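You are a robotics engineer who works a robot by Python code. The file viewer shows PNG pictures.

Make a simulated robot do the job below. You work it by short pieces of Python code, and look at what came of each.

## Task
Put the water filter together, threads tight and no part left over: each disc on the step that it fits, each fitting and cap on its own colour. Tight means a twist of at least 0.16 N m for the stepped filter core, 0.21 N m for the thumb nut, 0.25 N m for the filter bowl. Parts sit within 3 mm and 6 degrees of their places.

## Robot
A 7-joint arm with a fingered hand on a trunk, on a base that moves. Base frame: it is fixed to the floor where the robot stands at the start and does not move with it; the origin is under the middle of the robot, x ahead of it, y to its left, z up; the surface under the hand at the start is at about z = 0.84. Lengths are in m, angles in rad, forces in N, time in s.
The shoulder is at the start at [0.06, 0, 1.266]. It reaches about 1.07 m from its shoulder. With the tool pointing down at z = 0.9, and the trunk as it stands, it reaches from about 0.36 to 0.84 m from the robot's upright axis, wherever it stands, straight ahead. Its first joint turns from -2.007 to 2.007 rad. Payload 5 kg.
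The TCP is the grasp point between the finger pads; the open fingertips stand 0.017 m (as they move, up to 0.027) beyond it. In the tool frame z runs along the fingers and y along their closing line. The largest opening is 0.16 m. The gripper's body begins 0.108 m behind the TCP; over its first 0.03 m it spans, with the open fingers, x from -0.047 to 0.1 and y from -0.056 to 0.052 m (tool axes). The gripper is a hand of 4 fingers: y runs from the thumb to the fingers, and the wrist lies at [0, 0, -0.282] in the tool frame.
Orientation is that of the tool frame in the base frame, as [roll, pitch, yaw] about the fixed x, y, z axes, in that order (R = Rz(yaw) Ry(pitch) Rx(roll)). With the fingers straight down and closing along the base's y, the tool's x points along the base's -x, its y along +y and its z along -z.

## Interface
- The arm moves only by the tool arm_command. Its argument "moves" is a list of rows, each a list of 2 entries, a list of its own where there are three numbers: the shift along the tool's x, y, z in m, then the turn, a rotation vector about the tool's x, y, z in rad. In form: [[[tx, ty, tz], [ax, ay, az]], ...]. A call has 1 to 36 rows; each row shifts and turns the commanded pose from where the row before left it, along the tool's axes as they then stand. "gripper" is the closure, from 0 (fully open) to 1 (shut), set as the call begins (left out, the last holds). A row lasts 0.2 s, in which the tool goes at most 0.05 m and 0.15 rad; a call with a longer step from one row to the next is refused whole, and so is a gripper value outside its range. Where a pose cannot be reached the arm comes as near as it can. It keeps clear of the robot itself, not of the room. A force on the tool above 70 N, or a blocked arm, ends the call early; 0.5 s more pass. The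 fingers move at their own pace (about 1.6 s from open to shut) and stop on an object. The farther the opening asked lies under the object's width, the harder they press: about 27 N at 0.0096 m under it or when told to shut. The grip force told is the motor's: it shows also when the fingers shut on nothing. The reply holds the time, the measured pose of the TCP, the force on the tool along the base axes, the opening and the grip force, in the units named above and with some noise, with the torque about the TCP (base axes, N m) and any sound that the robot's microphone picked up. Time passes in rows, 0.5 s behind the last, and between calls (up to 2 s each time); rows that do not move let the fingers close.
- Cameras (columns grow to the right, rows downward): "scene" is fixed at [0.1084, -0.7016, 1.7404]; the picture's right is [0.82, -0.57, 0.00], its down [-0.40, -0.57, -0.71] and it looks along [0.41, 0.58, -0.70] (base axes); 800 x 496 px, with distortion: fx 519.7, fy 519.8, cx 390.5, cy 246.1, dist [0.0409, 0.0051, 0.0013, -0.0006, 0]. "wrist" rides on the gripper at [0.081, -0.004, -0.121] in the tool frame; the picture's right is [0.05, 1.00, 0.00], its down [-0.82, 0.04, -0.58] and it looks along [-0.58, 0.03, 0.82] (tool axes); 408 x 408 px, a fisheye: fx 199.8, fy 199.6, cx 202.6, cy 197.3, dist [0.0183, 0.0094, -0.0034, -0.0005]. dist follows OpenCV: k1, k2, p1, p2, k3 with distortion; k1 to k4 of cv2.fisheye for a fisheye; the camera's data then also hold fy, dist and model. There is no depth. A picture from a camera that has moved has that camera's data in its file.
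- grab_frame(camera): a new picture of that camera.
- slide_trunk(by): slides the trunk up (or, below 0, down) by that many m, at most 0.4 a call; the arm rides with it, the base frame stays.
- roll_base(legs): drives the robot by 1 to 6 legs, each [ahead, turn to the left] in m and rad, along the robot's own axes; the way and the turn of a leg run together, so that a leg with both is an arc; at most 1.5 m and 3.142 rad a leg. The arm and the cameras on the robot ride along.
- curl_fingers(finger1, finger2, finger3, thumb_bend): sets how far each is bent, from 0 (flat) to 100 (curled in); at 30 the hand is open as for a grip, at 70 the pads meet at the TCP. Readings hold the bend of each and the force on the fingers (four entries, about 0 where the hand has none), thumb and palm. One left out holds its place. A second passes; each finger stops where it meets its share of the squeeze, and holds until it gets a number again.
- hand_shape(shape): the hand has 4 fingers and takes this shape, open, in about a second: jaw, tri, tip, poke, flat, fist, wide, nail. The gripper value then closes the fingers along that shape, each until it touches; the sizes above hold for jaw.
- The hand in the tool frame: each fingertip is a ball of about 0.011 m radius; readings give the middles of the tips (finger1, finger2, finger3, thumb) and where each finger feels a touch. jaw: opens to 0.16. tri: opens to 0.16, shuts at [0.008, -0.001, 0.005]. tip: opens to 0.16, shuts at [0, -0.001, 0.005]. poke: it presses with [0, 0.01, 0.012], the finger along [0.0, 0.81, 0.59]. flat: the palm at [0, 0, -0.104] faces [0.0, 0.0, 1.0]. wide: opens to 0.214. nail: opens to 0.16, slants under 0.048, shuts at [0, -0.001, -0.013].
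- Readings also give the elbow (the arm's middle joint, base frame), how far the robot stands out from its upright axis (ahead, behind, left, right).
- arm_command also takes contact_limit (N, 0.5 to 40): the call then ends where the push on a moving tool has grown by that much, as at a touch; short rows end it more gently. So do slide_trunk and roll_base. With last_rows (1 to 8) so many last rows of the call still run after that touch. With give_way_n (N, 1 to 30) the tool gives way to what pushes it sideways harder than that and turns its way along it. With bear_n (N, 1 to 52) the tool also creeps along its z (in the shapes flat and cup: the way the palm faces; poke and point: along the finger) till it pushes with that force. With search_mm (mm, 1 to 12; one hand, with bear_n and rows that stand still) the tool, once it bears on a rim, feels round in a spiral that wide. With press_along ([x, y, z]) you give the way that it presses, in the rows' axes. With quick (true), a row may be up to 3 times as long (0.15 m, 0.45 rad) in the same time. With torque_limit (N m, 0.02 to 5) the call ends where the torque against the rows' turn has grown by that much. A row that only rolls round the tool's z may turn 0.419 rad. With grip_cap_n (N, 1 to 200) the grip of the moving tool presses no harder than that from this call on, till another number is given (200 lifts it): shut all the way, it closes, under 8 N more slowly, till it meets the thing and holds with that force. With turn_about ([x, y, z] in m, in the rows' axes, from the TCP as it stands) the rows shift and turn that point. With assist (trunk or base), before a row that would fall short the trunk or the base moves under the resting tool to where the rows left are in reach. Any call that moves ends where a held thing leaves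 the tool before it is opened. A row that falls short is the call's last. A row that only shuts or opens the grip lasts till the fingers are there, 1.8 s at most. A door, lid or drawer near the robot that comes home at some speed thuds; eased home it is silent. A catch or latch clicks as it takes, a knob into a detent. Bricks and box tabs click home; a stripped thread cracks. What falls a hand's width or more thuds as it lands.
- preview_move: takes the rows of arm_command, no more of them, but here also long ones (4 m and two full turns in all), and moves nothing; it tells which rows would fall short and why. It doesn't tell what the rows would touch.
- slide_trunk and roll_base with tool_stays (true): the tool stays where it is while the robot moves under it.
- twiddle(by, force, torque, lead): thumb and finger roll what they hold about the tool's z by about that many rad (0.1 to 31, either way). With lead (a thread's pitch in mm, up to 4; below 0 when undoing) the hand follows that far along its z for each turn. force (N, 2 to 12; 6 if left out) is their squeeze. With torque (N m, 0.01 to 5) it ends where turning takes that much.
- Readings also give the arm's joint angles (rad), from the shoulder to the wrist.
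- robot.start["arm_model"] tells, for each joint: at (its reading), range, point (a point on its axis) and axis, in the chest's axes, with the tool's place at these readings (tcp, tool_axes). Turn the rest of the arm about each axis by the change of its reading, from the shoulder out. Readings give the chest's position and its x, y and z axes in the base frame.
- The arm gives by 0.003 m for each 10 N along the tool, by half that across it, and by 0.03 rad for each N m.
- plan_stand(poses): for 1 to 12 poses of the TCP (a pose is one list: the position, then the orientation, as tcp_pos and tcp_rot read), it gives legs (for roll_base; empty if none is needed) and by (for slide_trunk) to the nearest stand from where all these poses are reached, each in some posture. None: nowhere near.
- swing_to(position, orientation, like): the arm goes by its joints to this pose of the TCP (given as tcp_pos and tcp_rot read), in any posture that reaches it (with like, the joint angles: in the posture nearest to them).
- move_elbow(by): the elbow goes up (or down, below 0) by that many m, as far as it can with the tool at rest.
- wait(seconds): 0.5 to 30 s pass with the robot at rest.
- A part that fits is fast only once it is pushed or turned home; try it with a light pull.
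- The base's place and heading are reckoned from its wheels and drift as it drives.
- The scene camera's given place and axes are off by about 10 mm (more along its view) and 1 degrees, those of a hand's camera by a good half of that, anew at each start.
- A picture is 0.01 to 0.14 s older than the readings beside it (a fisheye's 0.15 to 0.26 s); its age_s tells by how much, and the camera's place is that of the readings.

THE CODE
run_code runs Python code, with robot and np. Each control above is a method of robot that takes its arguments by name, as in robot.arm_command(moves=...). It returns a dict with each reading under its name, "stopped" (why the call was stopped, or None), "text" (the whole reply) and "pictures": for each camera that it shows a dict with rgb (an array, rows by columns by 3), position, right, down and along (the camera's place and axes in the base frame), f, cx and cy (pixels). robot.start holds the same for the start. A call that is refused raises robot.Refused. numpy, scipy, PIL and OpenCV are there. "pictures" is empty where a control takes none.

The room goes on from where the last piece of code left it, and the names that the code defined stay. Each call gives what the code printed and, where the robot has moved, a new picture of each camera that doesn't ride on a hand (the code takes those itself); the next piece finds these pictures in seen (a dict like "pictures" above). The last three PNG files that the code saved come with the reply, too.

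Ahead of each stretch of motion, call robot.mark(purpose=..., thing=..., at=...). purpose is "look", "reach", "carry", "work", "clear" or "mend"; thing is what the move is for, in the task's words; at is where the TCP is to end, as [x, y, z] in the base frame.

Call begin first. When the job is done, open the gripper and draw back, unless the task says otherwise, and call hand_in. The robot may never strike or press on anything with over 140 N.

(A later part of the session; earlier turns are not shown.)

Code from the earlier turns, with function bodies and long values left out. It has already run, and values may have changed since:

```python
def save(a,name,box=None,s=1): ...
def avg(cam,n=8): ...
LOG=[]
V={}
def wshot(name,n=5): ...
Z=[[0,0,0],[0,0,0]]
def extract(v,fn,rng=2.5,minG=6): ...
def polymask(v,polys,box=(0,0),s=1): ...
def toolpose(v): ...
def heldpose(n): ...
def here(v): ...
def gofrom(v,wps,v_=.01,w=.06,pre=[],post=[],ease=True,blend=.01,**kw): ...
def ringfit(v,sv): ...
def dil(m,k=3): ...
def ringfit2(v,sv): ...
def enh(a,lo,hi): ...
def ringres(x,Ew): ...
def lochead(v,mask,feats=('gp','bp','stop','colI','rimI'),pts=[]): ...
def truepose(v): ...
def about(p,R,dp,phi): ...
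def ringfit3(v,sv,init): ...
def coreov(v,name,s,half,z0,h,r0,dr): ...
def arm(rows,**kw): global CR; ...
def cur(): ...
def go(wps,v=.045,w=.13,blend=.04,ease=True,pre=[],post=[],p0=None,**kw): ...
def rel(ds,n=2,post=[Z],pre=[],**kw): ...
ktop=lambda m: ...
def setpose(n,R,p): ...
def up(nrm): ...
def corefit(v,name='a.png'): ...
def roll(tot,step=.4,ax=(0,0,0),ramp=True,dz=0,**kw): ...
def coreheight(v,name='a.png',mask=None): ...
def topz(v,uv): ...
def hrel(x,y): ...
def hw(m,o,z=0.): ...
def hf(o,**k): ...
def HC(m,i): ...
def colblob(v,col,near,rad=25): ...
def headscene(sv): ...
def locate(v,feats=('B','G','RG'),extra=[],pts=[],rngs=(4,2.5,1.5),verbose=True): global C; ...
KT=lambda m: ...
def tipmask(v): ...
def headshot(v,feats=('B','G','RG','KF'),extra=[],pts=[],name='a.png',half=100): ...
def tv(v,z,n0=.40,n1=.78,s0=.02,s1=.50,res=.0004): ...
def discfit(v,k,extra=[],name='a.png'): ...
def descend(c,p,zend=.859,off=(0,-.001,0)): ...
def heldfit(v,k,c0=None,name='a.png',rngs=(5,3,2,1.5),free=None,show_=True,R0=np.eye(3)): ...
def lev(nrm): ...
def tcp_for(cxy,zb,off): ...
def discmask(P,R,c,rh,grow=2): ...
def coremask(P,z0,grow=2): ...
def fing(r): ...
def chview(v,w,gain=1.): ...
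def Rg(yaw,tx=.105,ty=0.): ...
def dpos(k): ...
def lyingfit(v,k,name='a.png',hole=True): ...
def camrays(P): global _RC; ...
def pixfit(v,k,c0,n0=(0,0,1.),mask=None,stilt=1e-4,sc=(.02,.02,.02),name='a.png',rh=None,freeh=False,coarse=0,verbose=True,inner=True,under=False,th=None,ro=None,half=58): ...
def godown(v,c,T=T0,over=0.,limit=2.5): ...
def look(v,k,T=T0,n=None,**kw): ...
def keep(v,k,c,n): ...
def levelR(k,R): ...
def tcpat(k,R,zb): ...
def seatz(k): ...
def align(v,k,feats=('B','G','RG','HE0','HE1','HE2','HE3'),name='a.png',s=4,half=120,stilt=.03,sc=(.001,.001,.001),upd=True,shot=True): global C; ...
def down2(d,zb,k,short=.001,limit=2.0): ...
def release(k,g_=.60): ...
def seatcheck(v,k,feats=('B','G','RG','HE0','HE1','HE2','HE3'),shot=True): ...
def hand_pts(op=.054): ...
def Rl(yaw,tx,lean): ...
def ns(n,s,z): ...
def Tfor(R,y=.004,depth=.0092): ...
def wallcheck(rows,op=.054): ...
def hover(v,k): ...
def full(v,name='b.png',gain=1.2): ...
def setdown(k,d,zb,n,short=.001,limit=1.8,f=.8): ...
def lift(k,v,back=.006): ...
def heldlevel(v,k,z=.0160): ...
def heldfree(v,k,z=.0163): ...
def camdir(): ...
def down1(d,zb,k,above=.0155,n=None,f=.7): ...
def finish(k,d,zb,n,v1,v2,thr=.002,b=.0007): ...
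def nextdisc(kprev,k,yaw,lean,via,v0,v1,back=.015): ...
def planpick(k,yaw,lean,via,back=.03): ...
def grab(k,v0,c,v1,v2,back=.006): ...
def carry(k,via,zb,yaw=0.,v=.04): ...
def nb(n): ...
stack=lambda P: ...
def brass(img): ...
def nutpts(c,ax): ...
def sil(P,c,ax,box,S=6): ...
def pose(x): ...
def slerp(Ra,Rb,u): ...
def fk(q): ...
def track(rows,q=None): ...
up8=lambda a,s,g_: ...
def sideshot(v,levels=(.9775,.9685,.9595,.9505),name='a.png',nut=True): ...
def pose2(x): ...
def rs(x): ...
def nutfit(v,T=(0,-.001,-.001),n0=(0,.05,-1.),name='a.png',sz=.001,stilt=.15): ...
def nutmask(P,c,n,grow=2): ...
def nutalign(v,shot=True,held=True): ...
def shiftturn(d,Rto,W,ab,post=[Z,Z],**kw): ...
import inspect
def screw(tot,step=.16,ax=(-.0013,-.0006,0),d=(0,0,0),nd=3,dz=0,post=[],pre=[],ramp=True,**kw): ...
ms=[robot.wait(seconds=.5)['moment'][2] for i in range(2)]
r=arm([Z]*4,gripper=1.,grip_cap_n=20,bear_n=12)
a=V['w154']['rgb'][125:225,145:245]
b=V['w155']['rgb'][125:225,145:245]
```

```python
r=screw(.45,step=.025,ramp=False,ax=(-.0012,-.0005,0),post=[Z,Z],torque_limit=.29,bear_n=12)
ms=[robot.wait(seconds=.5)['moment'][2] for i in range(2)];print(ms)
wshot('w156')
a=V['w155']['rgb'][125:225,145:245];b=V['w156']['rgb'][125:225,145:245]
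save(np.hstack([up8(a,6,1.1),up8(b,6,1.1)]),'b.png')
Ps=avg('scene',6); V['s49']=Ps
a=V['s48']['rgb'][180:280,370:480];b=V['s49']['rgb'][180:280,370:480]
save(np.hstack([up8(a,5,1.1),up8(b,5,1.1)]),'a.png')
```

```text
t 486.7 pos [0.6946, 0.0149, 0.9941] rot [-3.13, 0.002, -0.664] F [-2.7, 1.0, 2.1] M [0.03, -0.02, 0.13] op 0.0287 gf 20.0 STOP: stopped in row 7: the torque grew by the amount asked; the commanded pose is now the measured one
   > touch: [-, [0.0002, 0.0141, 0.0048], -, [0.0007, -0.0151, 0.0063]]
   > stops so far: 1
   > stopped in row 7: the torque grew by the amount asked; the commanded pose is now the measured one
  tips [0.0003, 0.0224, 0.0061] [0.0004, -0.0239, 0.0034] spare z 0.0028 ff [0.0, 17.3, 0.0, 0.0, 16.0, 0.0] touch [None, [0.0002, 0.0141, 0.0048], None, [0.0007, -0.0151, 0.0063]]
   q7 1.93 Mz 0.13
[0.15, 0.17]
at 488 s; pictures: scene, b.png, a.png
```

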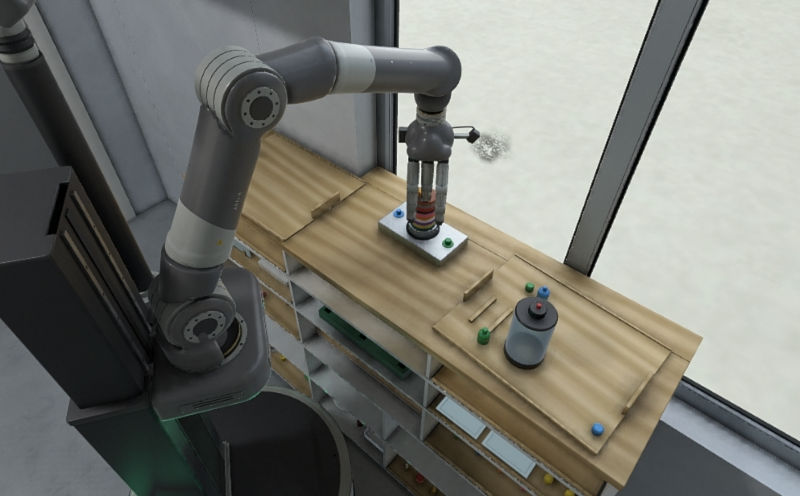

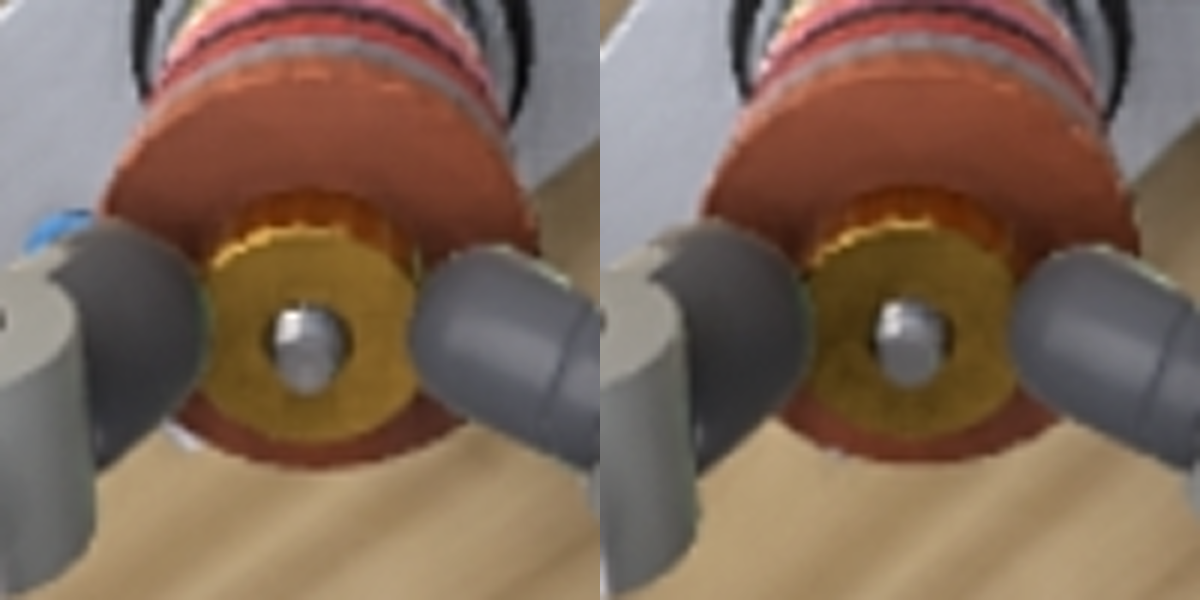

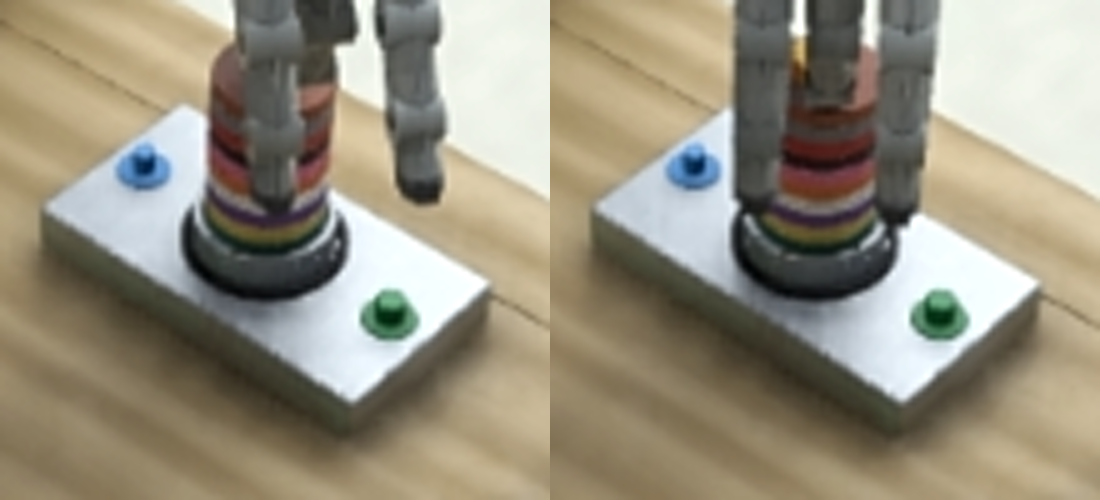

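```python
r=screw(.06,step=.02,ramp=False,ax=(-.0012,-.0005,0),d=(-.0004,.0002,-.0005),post=[Z,Z])
ms=[robot.wait(seconds=.5)['moment'][2] for i in range(2)];print(ms)
```

```text
t 488.7 pos [0.6945, 0.015, 0.9937] rot [-3.128, -0.004, -0.721] F [-1.8, -0.4, 4.6] M [0.04, -0.04, 0.19] op 0.0287 gf 19.9  
   > mean force: [-2.4, -0.3, 4.13]
   > touch: [-, [-0.0005, 0.0155, 0.0055], -, [0.0006, -0.0157, 0.0062]]
   > stops so far: 1
  tips [0.0003, 0.0224, 0.0061] [0.0004, -0.0239, 0.0034] spare z 0.0028 ff [0.0, 18.5, 0.0, 0.0, 17.4, 0.0] touch [None, [-0.0005, 0.0155, 0.0055], None, [0.0006, -0.0157, 0.0062]]
   q7 1.99 Mz 0.19
[0.14, 0.16]
at 490 s; pictures: scene
```

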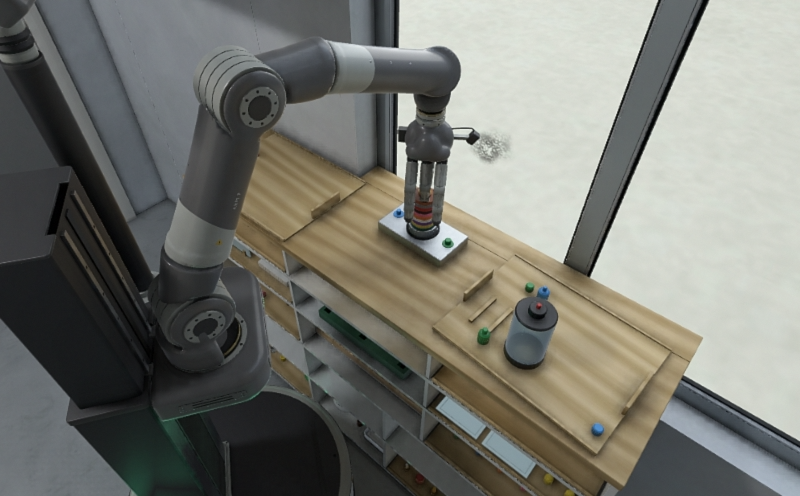

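```python
wshot('w157',10)
Ps=avg('scene',10); V['s50']=Ps
a=V['s47']['rgb'][180:280,370:480];b=V['s50']['rgb'][180:280,370:480]
d=np.clip(128+2*(b.astype(float)-a),0,255)
save(np.hstack([up8(b,5,1.1),up8(d,5,1.)]),'a.png')
def polar(v,r0=.009,r1=.035):
    pass
a=V['w155']['rgb'][148:205,168:225];b=V['w156']['rgb'][148:205,168:225];c=V['w157']['rgb'][148:205,168:225]
save(np.hstack([up8(x,9,1.5) for x in (a,b,c)]),'b.png')
for L in LOG[-14:]: print(L['clock'],L['tcp_rot'],L['moment'],L['contact_force'],L['joint angles'][6])
```

```text
443.4 [-3.14, -0.002, -0.04] [0.08, 0.02, 0.0] [-0.6, 0.1, 3.2] 1.333
447.0 [3.141, 0.001, 2.96] [0.02, 0.02, -0.07] [-0.8, -0.4, 0.1] -1.51
449.4 [-3.14, 0.001, 2.96] [-0.08, 0.04, -0.01] [-0.4, -0.9, 2.8] -1.506
456.7 [3.141, 0.006, -0.641] [0.06, 0.0, 0.06] [-0.6, 0.3, 2.8] 1.918
459.7 [-3.141, -0.002, 1.962] [0.0, -0.03, 0.01] [-0.3, -0.1, 1.1] -0.562
461.4 [-3.138, -0.002, 1.959] [-0.02, 0.07, 0.04] [-1.2, -0.5, 0.6] -0.562
465.8 [-3.136, -0.002, 0.209] [-0.03, -0.02, 0.07] [0.8, -0.2, 0.8] 1.094
474.3 [-3.14, 0.003, -0.388] [0.0, -0.03, 0.22] [0.9, -4.6, 11.3] 1.655
477.0 [-3.134, 0.001, -0.542] [0.0, -0.06, 0.17] [1.6, -4.0, 13.0] 1.798
480.5 [-3.134, 0.001, -0.542] [-0.01, 0.01, 0.0] [-0.1, 0.4, -0.6] 1.81
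482.6 [-3.13, -0.001, -0.541] [0.06, -0.01, 0.0] [-1.9, -1.2, 10.7] 1.813
483.7 [-3.129, 0.001, -0.541] [0.14, -0.05, 0.0] [-0.7, -0.9, 12.5] 1.813
486.7 [-3.13, 0.002, -0.664] [0.03, -0.02, 0.13] [-2.7, 1.0, 2.1] 1.93
488.7 [-3.128, -0.004, -0.721] [0.04, -0.04, 0.19] [-1.8, -0.4, 4.6] 1.99
at 490 s; pictures: a.png, b.png
```

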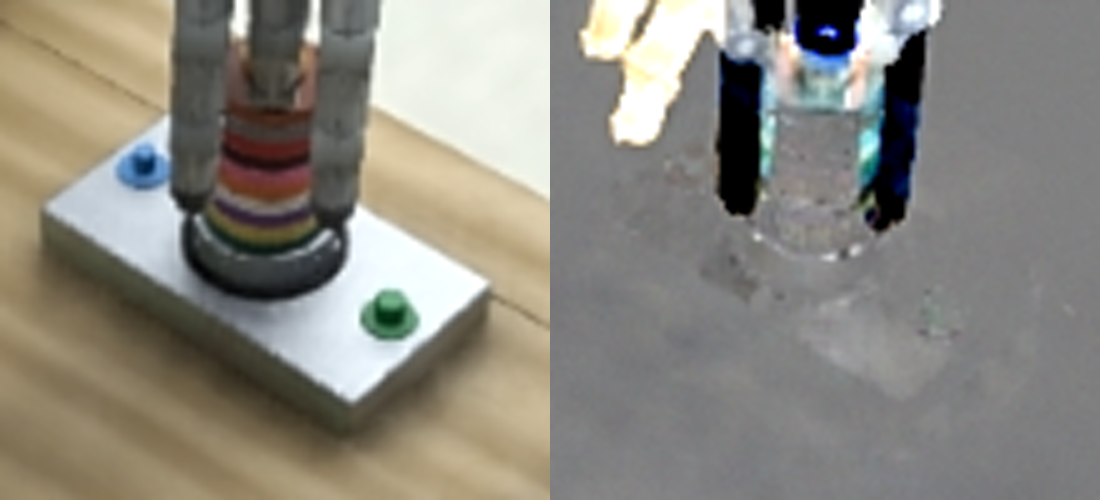

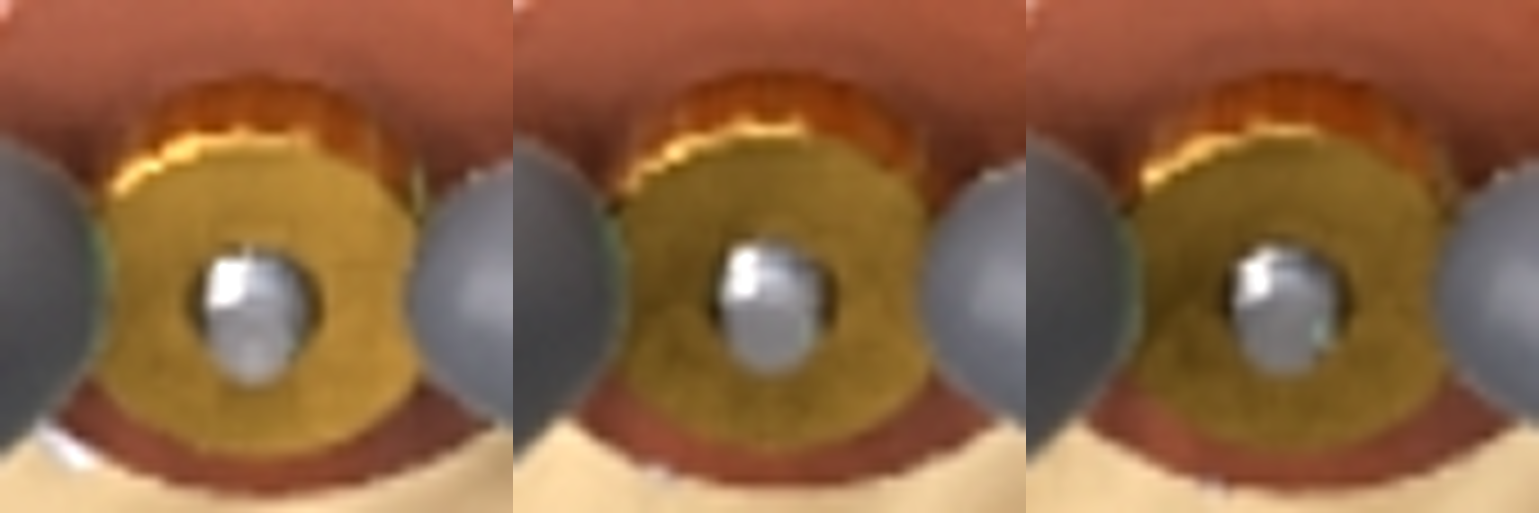

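```python
for i,L in enumerate(LOG):
    if 40<L['clock']<190 and L['grasp_force']>5 and L['tcp_pos'][2]>.9 and abs(L['tcp_pos'][1])<.06:
        print(i,L['clock'],L['tcp_pos'],'yaw',L['tcp_rot'][2],'Mz',L['moment'][2],'F',L.get('mean force') or L['contact_force'],'gf',L['grasp_force'],'op',L['opening'],(L['stopped'] or '')[:45])
```

```text
40 78.2 [0.7006, 0.0041, 0.9831] yaw -2.344 Mz 0.01 F [-0.2, -0.2, -0.3] gf 14.2 op 0.0173 
41 79.6 [0.7003, 0.0018, 0.9709] yaw -2.344 Mz 0.01 F [0.2, -0.5, 0.1] gf 14.4 op 0.0173 
42 81.7 [0.6986, 0.0021, 0.9583] yaw -2.344 Mz -0.03 F [-1.5, -0.1, 0.1] gf 14.2 op 0.0175 stopped in row 8: the force on the tool chang
43 86.3 [0.6949, -0.0, 0.9568] yaw -1.165 Mz -0.01 F [-1.3, 3.3, 2.4] gf 13.8 op 0.0183 
46 159.9 [0.6988, -0.002, 0.9448] yaw -1.918 Mz 0.0 F [0.08, -0.12, 0.3] gf 13.7 op 0.0212 
47 164.0 [0.7005, -0.0063, 0.9388] yaw 1.589 Mz -0.01 F [-0.7, -0.2, -0.4] gf 13.9 op 0.0055 stopped in row 10: the held thing left the to
50 170.9 [0.6905, 0.0166, 0.917] yaw -2.249 Mz 0.0 F [0.39, -0.17, 0.03] gf 9.8 op 0.0295 
51 172.4 [0.689, 0.0162, 0.9164] yaw -2.675 Mz 0.04 F [-1.7, -3.4, 0.5] gf 13.1 op 0.0291 stopped in row 5: the torque grew by the amou
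52 173.8 [0.6887, 0.0161, 0.9162] yaw -2.738 Mz 0.25 F [-0.7, -1.1, 1.8] gf 17.6 op 0.0292 stopped in row 4: the torque grew by the amou
at 490 s; pictures: none, as the robot has not moved
```

```python
r=screw(.3,step=.025,ramp=False,ax=(-.0012,-.0005,0),d=(-.0005,0,-.0004),post=[Z,Z],torque_limit=.13)
ms=[robot.wait(seconds=.5)['moment'][2] for i in range(2)];print(ms)
wshot('w158',10)
a=V['w156']['rgb'][148:205,168:225];b=V['w157']['rgb'][148:205,168:225];c=V['w158']['rgb'][148:205,168:225]
save(np.hstack([up8(x,9,1.5) for x in (a,b,c)]),'b.png')
```

```text
t 494.2 pos [0.6939, 0.0136, 0.9949] rot [-3.129, -0.001, -1.027] F [0.2, -4.2, 4.6] M [0.01, -0.06, 0.13] op 0.0274 gf 19.8  
   > mean force: [1.23, -4.45, 4.68]
   > touch: [-, [-0.0021, 0.0134, 0.0055], -, [-0.0014, -0.0145, 0.0055]]
   > stops so far: 1
  tips [-0.0003, 0.0202, 0.0052] [0.0, -0.0226, 0.0034] spare z 0.0043 ff [0.1, 17.5, 0.0, 0.1, 15.1, 0.0] touch [None, [-0.0021, 0.0134, 0.0055], None, [-0.0014, -0.0145, 0.0055]]
   q7 2.278 Mz 0.13
[0.12, 0.11]
at 495 s; pictures: scene, b.png
```

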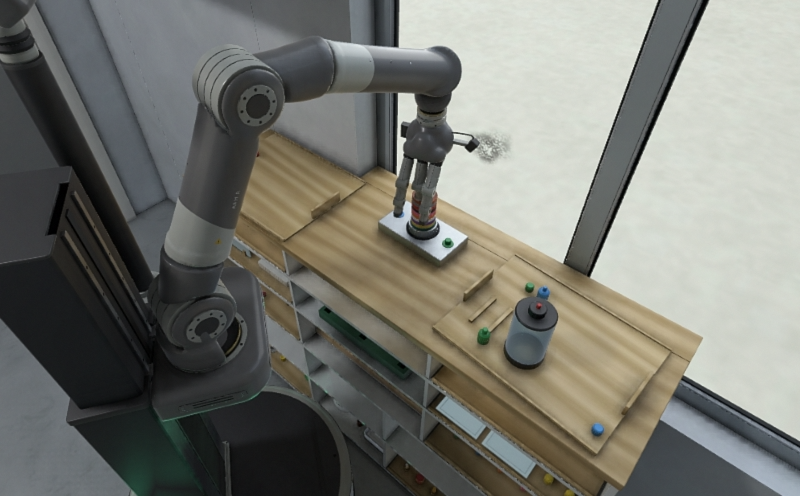

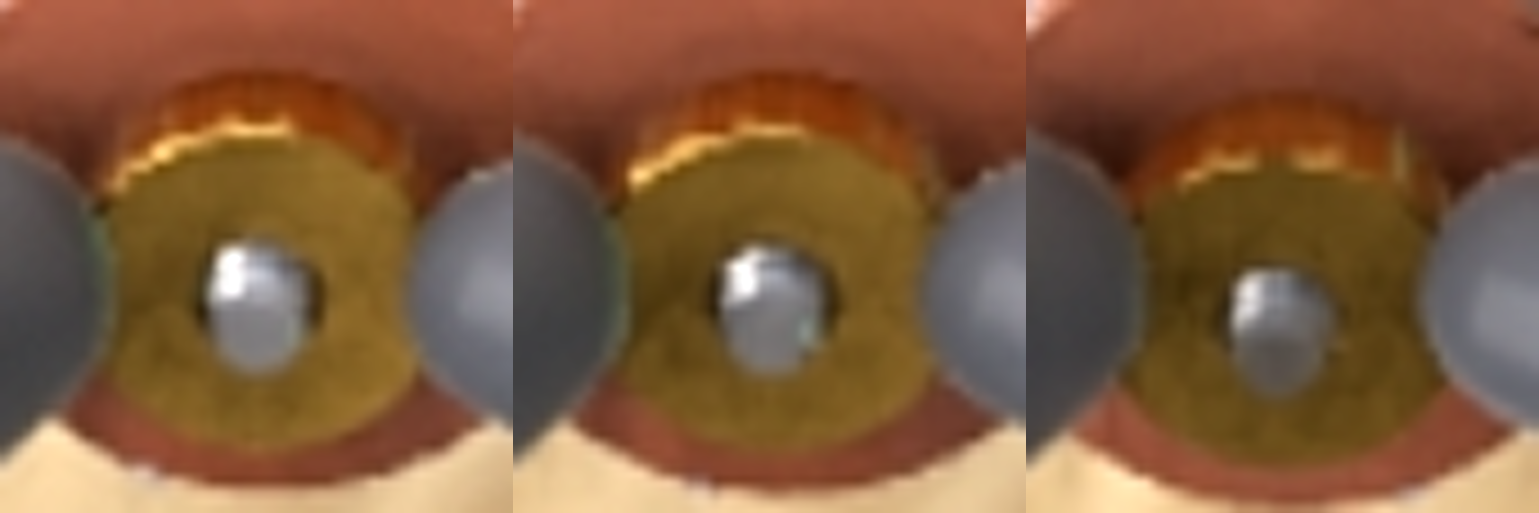

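```python
r=screw(-.485,step=.2,pre=[Z],d=(.0004,.0012,0),dz=-.006,ax=(-.0012,-.0008,0),post=[Z,Z],gripper=.79)
wshot('w159',10)
nutfit('w159',T=(-.0014,-.001,.0135),n0=(0,0,-1.),sz=.002,stilt=.01)
a=V['w154']['rgb'][148:205,168:225];b=V['w159']['rgb'][142:199,168:225]
save(np.hstack([up8(x,10,1.4) for x in (a,b)]),'b.png')
```

```text
Traceback (most recent call last):
  File "code195", line 1, in <module>
    r=screw(-.485,step=.2,pre=[Z],d=(.0004,.0012,0),dz=-.006,ax=(-.0012,-.0008,0),post=[Z,Z],gripper=.79)
  File "code177", line 8, in screw
    r=arm(pre+rows+post,turn_about=[float(a) for a in ax],**kw);fing(r);print('   q7',r['joint angles'][6],'Mz',r['moment'][2]);return r
  File "code56", line 6, in arm
    r=show(_arm(moves=rows,**kw));Rm=Rot.from_euler('xyz',r['tcp_rot'])
           ~~~~^^^^^^^^^^^^^^^^^
Refused: row 3 steps farther than a row can; nothing moved
at 495 s; pictures: scene
```

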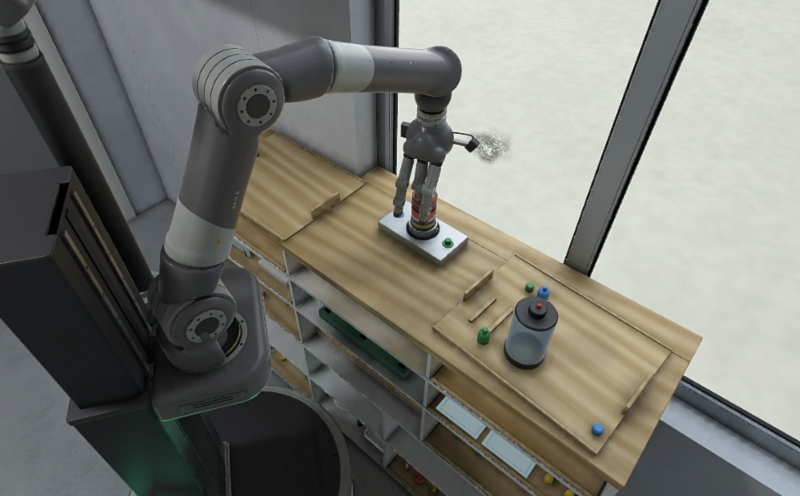

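```python
r=screw(-.485,step=.14,pre=[Z],d=(0,.0008,0),dz=-.0065,ax=(-.0012,-.0008,0),post=[Z,Z],gripper=.79)
wshot('w159',10)
nutfit('w159',T=(-.0014,-.001,.0135),n0=(0,0,-1.),sz=.002,stilt=.01)
a=V['w154']['rgb'][148:205,168:225];b=V['w159']['rgb'][142:199,168:225]
save(np.hstack([up8(x,10,1.4) for x in (a,b)]),'b.png')
```

```text
t 498.5 pos [0.695, 0.0168, 0.9992] rot [-3.135, 0.0, -0.54] F [-0.1, 0.4, -0.4] M [-0.04, -0.01, 0.0] op 0.0337 gf 0.0  
   > mean force: [0.05, -0.11, -0.08]
   > stops so far: 1
  tips [-0.0007, 0.0281, 0.0061] [-0.0004, -0.0303, 0.0039] spare z -0.0149 ff [0.0, 0.0, 0.0, 0.0, 0.1, 0.0] touch None
   q7 1.803 Mz 0.0
nut: top in tool [-3.2 -0.1 15.7] normal in tool [ 0.007 -0.004 -1.   ] world n [-0.007 -0.004] z 0.9843 | sd [0.74 0.11 1.4 ] [0.009 0.009] bias -0.22 blur 0.73 hole 9.8 rms 7.0
at 499 s; pictures: scene, a.png, b.png
```

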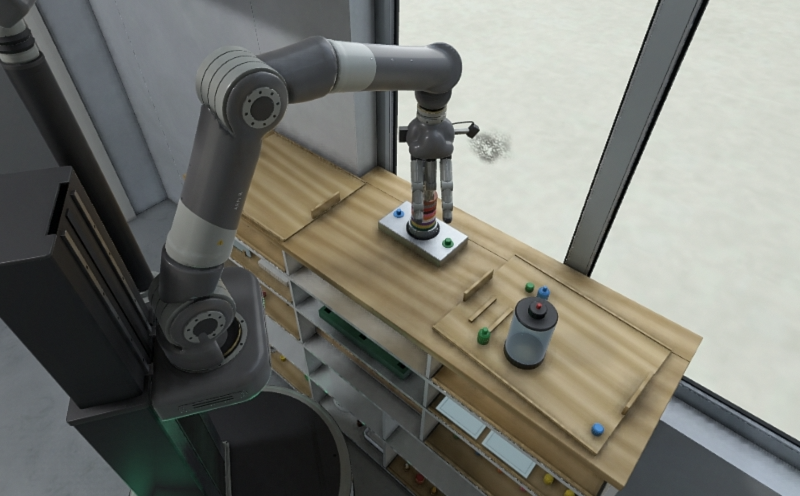

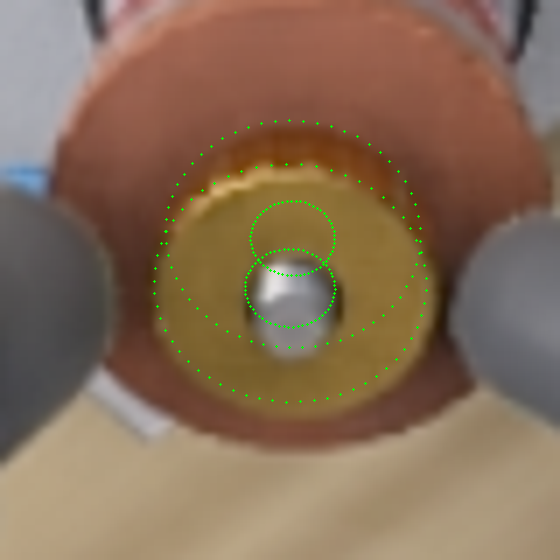

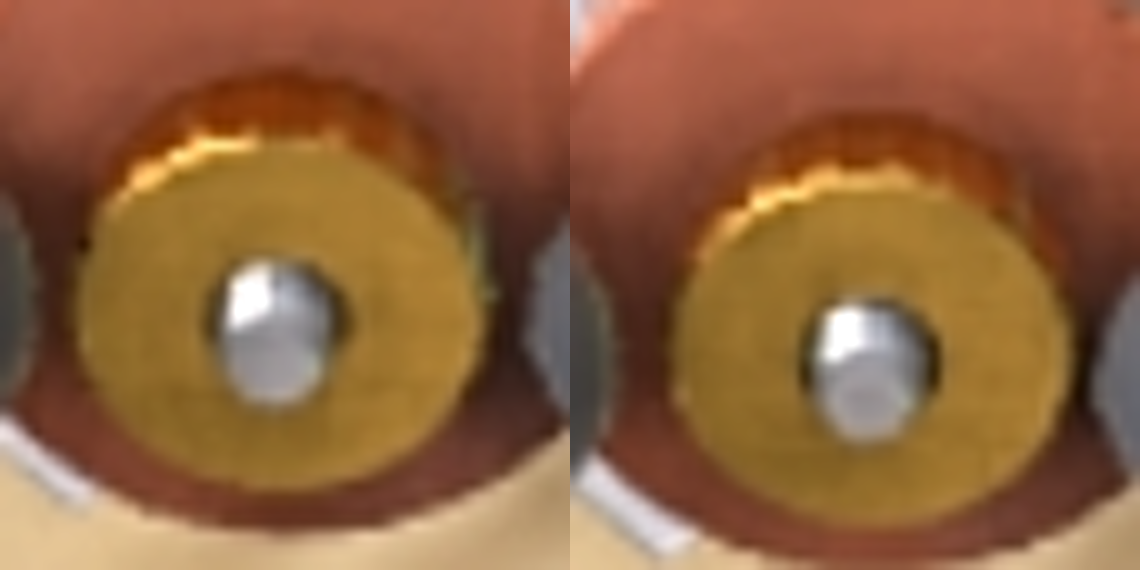

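```python
nutfit('w159',T=(-.002,-.0,.0108),n0=(0,0,-1.),sz=.0005,stilt=.01)
```

```text
nut: top in tool [-1.5  0.3 10.8] normal in tool [ 0.015 -0.009 -1.   ] world n [-0.015 -0.009] z 0.9892 | sd [0.28 0.09 0.48] [0.009 0.009] bias 0.16 blur 0.71 hole 9.8 rms 7.4
at 499 s; pictures: a.png
```

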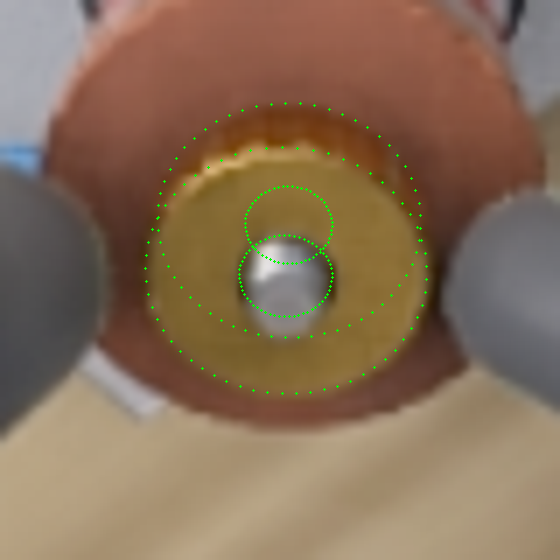

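```python
r=arm([[[-.0002,.0012,-.0019],[0,0,0]]]*2+[Z]);fing(r)
r=arm([Z]*3,gripper=1.,grip_cap_n=9);fing(r)
r=arm([Z]*7,bear_n=18);fing(r)
wshot('w160')
a=V['w159']['rgb'][125:225,145:245];b=V['w160']['rgb'][125:225,145:245]
save(np.hstack([up8(a,6,1.1),up8(b,6,1.1)]),'b.png')
```

```text
t 499.2 pos [0.6934, 0.0154, 1.0008] rot [-3.135, 0.0, -0.542] F [0.4, 0.4, 0.6] M [0.0, -0.01, 0.06] op 0.0337 gf 0.1  
   > stops so far: 1
  tips [-0.0007, 0.0281, 0.0061] [-0.0004, -0.0303, 0.0039] spare z -0.0149 ff [0.0, 0.0, 0.0, 0.0, 0.1, 0.0] touch None
t 501.1 pos [0.6921, 0.0136, 1.0041] rot [-3.135, 0.0, -0.542] F [-0.7, -1.5, 3.9] M [-0.04, 0.01, -0.02] op 0.0143 gf 8.8  
   > mean force: [-0.2, -0.34, 1.72]
   > touch: [-, [0.0003, 0.0127, 0.016], -, [-0.0019, -0.0159, 0.0155]]
   > stops so far: 1
  tips [0.0003, 0.0136, 0.0051] [0.0003, -0.0171, 0.0034] spare z -0.0006 ff [0.0, 5.8, 0.1, 0.0, 4.0, 0.0] touch [None, [0.0003, 0.0127, 0.016], None, [-0.0019, -0.0159, 0.0155]]
t 502.7 pos [0.692, 0.0137, 1.0037] rot [-3.131, -0.006, -0.541] F [-1.7, -1.8, 17.4] M [-0.02, 0.02, -0.02] op 0.0146 gf 8.8  
   > mean force: [-2.18, -1.91, 15.91]
   > touch: [-, [-0.0018, 0.0119, 0.015], -, [-0.0011, -0.0157, 0.0156]]
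   > stops so far: 1
  tips [0.0001, 0.0159, 0.0049] [-0.0001, -0.0158, 0.0033] spare z 0.0048 ff [0.0, 12.9, 0.1, 0.0, 10.8, 0.0] touch [None, [-0.0018, 0.0119, 0.015], None, [-0.0011, -0.0157, 0.0156]]
at 503 s; pictures: scene, b.png
```

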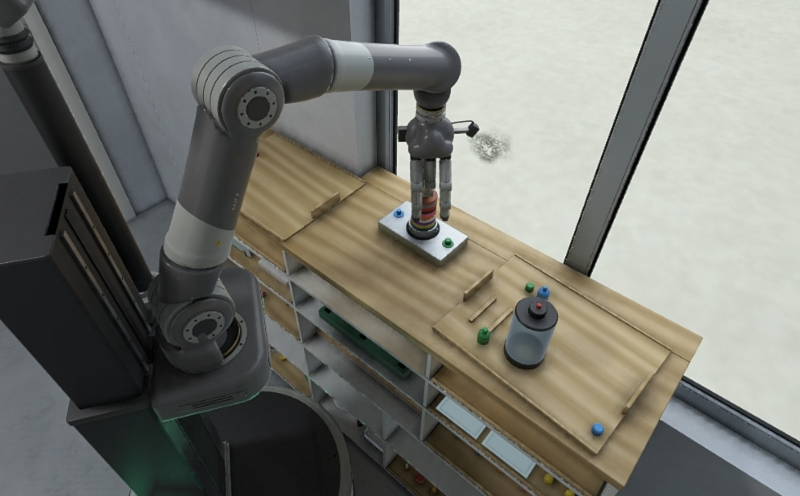

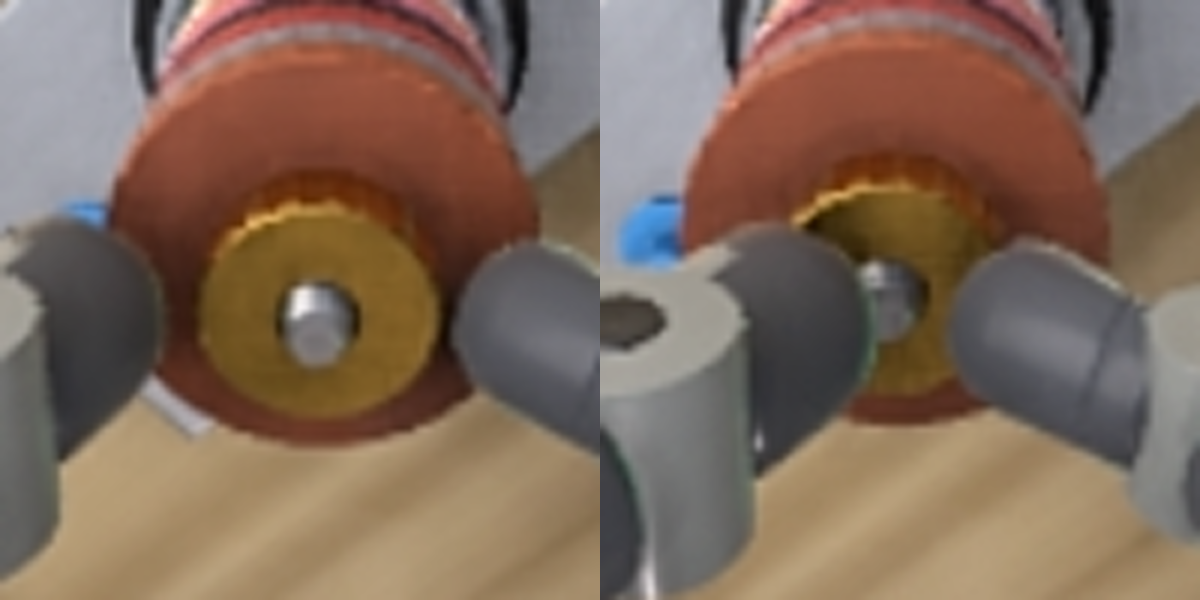

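```python
r=arm([Z]*5,bear_n=30,grip_cap_n=20);fing(r)
if r['opening']>.008:
    r=screw(.12,step=.02,ramp=False,ax=(-.001,-.002,0),post=[Z,Z])
    ms=[robot.wait(seconds=.5)['moment'][2] for i in range(2)];print(ms)
wshot('w161')
a=V['w160']['rgb'][125:225,145:245];b=V['w161']['rgb'][125:225,145:245]
save(np.hstack([up8(a,6,1.1),up8(b,6,1.1)]),'b.png')
```

```text
t 503.9 pos [0.6915, 0.0134, 1.0026] rot [-3.127, -0.011, -0.544] F [-4.2, -2.7, 30.7] M [0.0, 0.07, 0.01] op 0.0159 gf 19.2  
   > mean force: [-2.44, -2.14, 27.11]
   > touch: [-, [-0.0001, 0.012, 0.0148], -, [-0.0007, -0.0165, 0.0158]]
   > stops so far: 1
  tips [0.0001, 0.0153, 0.0043] [0.0004, -0.0163, 0.0015] spare z 0.0037 ff [0.1, 28.9, 0.0, 0.0, 22.4, 0.0] touch [None, [-0.0001, 0.012, 0.0148], None, [-0.0007, -0.0165, 0.0158]]
t 505.6 pos [0.6912, 0.0134, 1.0025] rot [-3.124, -0.011, -0.657] F [-5.4, -3.4, 30.1] M [-0.06, 0.1, 0.27] op 0.0164 gf 19.8  
   > mean force: [-4.87, -3.16, 29.76]
   > touch: [-, [0.0002, 0.012, 0.0148], -, [-0.0023, -0.017, 0.0164]]
   > stops so far: 1
  tips [0.0001, 0.0153, 0.0043] [0.0004, -0.0163, 0.0015] spare z 0.0037 ff [0.1, 31.3, 0.0, 0.1, 24.9, 0.0] touch [None, [0.0002, 0.012, 0.0148], None, [-0.0023, -0.017, 0.0164]]
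   q7 1.916 Mz 0.27
[0.32, 0.32]
at 507 s; pictures: scene, b.png
```

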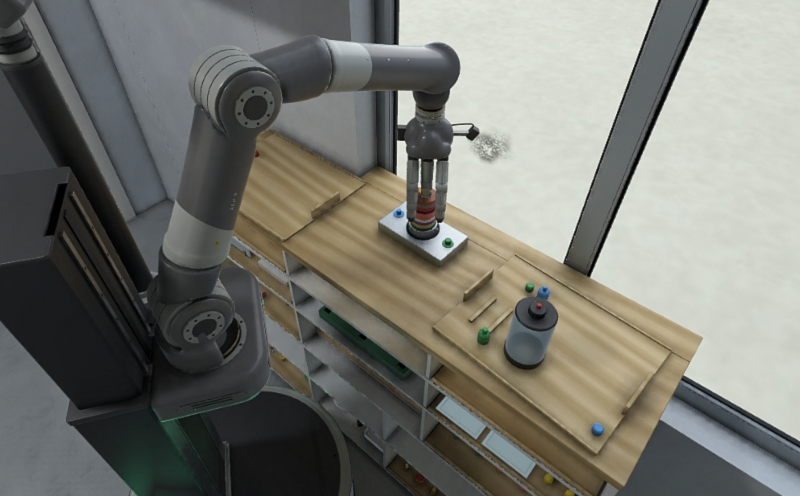

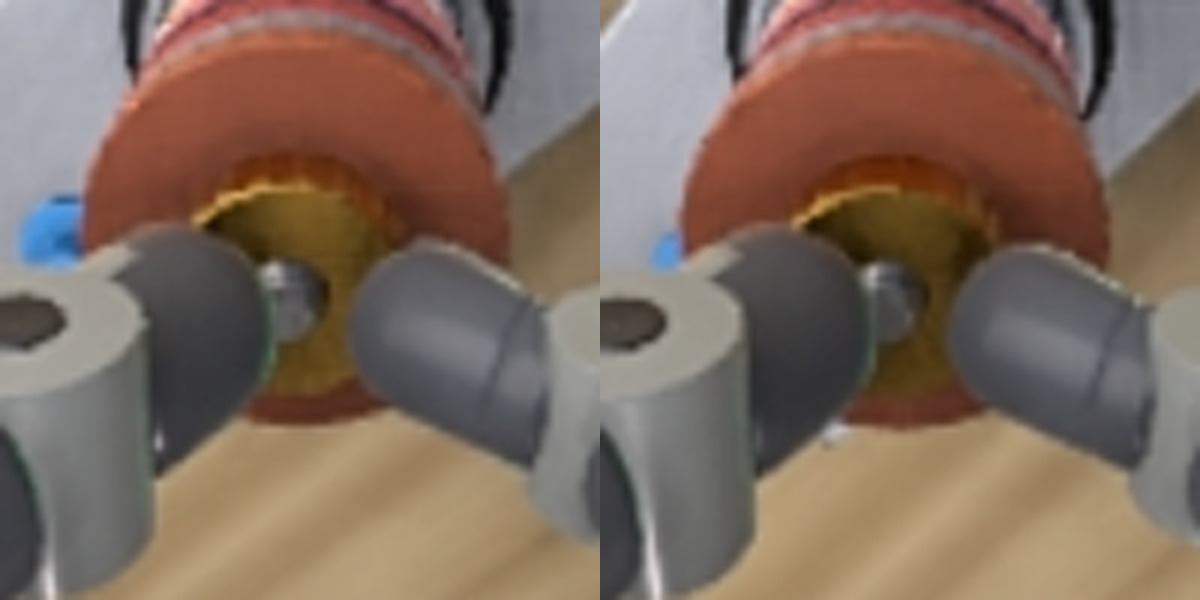

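```python
Ps=avg('scene',16); V['s51']=Ps
a=Ps['rgb'][255:385,430:590]
save(up8(a,7,1.15),'a.png')
a=Ps['rgb'][370:470,540:680]
save(up8(a,7,1.15),'b.png')
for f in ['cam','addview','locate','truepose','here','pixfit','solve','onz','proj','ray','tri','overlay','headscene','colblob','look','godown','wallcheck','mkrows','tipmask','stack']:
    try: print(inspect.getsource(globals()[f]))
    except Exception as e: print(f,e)
```

```text
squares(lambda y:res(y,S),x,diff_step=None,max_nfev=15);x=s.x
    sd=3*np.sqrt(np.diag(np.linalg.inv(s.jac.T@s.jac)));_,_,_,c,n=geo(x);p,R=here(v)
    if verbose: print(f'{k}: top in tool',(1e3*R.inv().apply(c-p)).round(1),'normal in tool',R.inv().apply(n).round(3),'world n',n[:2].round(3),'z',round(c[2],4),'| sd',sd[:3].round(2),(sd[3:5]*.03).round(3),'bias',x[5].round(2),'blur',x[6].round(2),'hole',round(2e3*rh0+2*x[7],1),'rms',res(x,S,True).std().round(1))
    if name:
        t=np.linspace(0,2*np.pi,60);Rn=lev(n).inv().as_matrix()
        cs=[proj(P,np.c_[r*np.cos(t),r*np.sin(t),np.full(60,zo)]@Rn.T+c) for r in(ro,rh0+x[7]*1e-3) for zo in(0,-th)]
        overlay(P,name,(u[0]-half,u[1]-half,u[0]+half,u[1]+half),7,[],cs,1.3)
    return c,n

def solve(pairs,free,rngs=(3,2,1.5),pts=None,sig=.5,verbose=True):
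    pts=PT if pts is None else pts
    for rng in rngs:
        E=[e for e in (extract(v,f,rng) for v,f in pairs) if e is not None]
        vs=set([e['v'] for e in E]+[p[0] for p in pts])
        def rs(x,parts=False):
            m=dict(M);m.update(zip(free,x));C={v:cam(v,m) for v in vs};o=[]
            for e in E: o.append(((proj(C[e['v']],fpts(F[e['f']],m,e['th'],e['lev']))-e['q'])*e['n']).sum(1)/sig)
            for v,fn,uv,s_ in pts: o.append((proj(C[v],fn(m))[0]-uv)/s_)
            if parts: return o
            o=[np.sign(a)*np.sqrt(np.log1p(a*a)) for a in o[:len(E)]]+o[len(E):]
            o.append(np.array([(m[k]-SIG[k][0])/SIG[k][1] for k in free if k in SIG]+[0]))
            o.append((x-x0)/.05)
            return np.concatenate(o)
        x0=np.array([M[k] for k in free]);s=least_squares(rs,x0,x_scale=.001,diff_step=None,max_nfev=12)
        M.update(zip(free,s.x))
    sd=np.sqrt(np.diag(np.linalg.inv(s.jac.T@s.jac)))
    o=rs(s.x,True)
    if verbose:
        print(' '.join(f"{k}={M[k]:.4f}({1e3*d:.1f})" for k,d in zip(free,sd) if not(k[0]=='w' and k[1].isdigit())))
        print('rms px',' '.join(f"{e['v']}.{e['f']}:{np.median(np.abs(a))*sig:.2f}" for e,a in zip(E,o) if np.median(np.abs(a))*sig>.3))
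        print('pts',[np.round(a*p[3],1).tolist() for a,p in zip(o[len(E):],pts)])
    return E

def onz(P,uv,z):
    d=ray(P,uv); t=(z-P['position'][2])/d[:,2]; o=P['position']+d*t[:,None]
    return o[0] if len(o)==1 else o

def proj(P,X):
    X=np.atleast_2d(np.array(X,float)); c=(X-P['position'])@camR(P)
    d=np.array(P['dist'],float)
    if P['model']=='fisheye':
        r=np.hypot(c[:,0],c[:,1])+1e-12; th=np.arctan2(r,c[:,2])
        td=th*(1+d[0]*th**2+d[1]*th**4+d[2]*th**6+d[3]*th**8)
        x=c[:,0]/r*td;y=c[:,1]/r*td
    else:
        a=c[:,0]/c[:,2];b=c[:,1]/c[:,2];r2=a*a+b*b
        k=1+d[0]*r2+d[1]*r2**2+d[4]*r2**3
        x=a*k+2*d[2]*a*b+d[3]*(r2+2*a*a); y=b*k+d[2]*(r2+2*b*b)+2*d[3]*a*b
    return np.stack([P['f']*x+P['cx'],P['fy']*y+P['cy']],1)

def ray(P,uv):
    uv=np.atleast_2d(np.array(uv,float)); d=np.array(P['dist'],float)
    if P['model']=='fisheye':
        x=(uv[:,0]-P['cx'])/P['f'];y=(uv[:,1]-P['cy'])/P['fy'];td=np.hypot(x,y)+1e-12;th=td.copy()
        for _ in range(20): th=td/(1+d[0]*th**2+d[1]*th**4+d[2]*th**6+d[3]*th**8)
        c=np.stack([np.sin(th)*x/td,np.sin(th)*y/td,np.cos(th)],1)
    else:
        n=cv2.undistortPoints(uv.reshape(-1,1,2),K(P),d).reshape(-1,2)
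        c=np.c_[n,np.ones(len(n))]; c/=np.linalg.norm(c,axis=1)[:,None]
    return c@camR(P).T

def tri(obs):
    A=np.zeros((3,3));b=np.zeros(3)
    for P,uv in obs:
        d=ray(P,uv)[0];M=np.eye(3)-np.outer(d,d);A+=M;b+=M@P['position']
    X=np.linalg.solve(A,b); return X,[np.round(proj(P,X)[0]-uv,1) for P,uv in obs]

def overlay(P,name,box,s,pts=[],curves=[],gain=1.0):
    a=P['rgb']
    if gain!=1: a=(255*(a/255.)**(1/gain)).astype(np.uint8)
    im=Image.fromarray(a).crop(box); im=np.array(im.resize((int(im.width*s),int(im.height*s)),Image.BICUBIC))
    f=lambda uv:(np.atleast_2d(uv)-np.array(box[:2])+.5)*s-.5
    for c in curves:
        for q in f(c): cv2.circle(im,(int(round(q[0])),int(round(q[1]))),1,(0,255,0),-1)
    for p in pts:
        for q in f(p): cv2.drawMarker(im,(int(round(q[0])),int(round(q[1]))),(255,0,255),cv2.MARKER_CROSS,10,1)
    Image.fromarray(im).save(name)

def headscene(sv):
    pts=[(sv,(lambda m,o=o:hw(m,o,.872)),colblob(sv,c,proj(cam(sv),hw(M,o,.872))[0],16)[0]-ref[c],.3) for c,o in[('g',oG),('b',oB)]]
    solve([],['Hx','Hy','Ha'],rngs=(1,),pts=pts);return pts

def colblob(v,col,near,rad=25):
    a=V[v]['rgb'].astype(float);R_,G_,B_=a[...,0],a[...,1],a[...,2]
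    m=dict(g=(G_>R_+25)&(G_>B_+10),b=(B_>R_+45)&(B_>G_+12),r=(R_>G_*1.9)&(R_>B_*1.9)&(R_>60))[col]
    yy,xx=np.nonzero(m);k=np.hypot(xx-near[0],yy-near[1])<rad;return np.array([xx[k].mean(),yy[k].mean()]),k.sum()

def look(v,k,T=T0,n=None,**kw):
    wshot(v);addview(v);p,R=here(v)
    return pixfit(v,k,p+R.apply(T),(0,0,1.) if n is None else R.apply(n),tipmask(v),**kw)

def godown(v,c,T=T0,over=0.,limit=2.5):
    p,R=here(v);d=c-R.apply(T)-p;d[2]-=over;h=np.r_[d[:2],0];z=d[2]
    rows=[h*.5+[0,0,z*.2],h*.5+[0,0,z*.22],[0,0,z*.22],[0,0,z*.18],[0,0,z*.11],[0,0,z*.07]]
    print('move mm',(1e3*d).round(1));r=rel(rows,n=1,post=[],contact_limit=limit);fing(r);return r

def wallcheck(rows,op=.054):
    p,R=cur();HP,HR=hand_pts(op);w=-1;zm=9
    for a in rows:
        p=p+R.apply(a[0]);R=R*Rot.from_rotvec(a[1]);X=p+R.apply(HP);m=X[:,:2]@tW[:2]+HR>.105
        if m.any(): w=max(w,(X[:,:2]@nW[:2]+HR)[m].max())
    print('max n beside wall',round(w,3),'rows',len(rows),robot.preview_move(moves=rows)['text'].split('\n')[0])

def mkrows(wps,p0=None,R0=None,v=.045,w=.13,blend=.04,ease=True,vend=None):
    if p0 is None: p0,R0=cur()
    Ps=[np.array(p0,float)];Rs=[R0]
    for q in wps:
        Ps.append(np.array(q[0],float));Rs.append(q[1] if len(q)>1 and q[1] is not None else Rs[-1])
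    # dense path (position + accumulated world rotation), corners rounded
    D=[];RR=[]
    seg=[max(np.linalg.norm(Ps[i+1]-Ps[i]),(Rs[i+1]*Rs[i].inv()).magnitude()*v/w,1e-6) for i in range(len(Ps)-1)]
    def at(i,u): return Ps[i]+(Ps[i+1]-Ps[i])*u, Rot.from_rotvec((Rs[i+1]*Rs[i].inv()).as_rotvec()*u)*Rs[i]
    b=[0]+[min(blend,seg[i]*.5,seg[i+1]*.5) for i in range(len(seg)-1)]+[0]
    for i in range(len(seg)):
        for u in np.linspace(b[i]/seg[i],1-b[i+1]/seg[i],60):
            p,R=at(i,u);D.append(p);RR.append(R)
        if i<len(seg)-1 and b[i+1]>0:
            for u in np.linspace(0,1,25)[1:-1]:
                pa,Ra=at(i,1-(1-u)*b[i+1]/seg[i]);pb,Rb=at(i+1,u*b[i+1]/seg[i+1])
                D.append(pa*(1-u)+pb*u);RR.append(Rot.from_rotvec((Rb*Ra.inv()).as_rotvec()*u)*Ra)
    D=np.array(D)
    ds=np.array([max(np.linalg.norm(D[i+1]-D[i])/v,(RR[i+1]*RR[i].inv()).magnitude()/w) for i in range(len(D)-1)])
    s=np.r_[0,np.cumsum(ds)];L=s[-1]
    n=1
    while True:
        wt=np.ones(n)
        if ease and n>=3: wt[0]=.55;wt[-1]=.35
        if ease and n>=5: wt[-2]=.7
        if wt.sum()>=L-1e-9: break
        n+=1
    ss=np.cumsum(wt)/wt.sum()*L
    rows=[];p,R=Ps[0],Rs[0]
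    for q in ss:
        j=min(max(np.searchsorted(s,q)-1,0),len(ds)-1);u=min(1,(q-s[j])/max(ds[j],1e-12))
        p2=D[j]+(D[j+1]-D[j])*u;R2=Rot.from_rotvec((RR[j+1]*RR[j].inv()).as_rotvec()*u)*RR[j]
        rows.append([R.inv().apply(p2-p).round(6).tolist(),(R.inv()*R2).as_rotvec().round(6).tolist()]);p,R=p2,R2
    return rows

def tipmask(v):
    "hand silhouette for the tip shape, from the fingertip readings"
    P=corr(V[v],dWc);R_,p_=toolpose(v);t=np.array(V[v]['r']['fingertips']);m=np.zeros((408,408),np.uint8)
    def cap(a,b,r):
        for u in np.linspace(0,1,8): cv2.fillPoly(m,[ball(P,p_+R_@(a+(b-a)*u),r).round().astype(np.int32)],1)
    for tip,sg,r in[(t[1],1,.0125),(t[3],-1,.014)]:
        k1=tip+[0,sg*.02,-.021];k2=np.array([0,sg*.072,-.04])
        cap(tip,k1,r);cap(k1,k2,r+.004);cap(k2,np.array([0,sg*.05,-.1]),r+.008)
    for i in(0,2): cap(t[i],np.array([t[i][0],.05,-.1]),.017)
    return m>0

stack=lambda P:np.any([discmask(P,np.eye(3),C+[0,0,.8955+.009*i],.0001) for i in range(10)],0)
at 507 s; pictures: a.png, b.png
```

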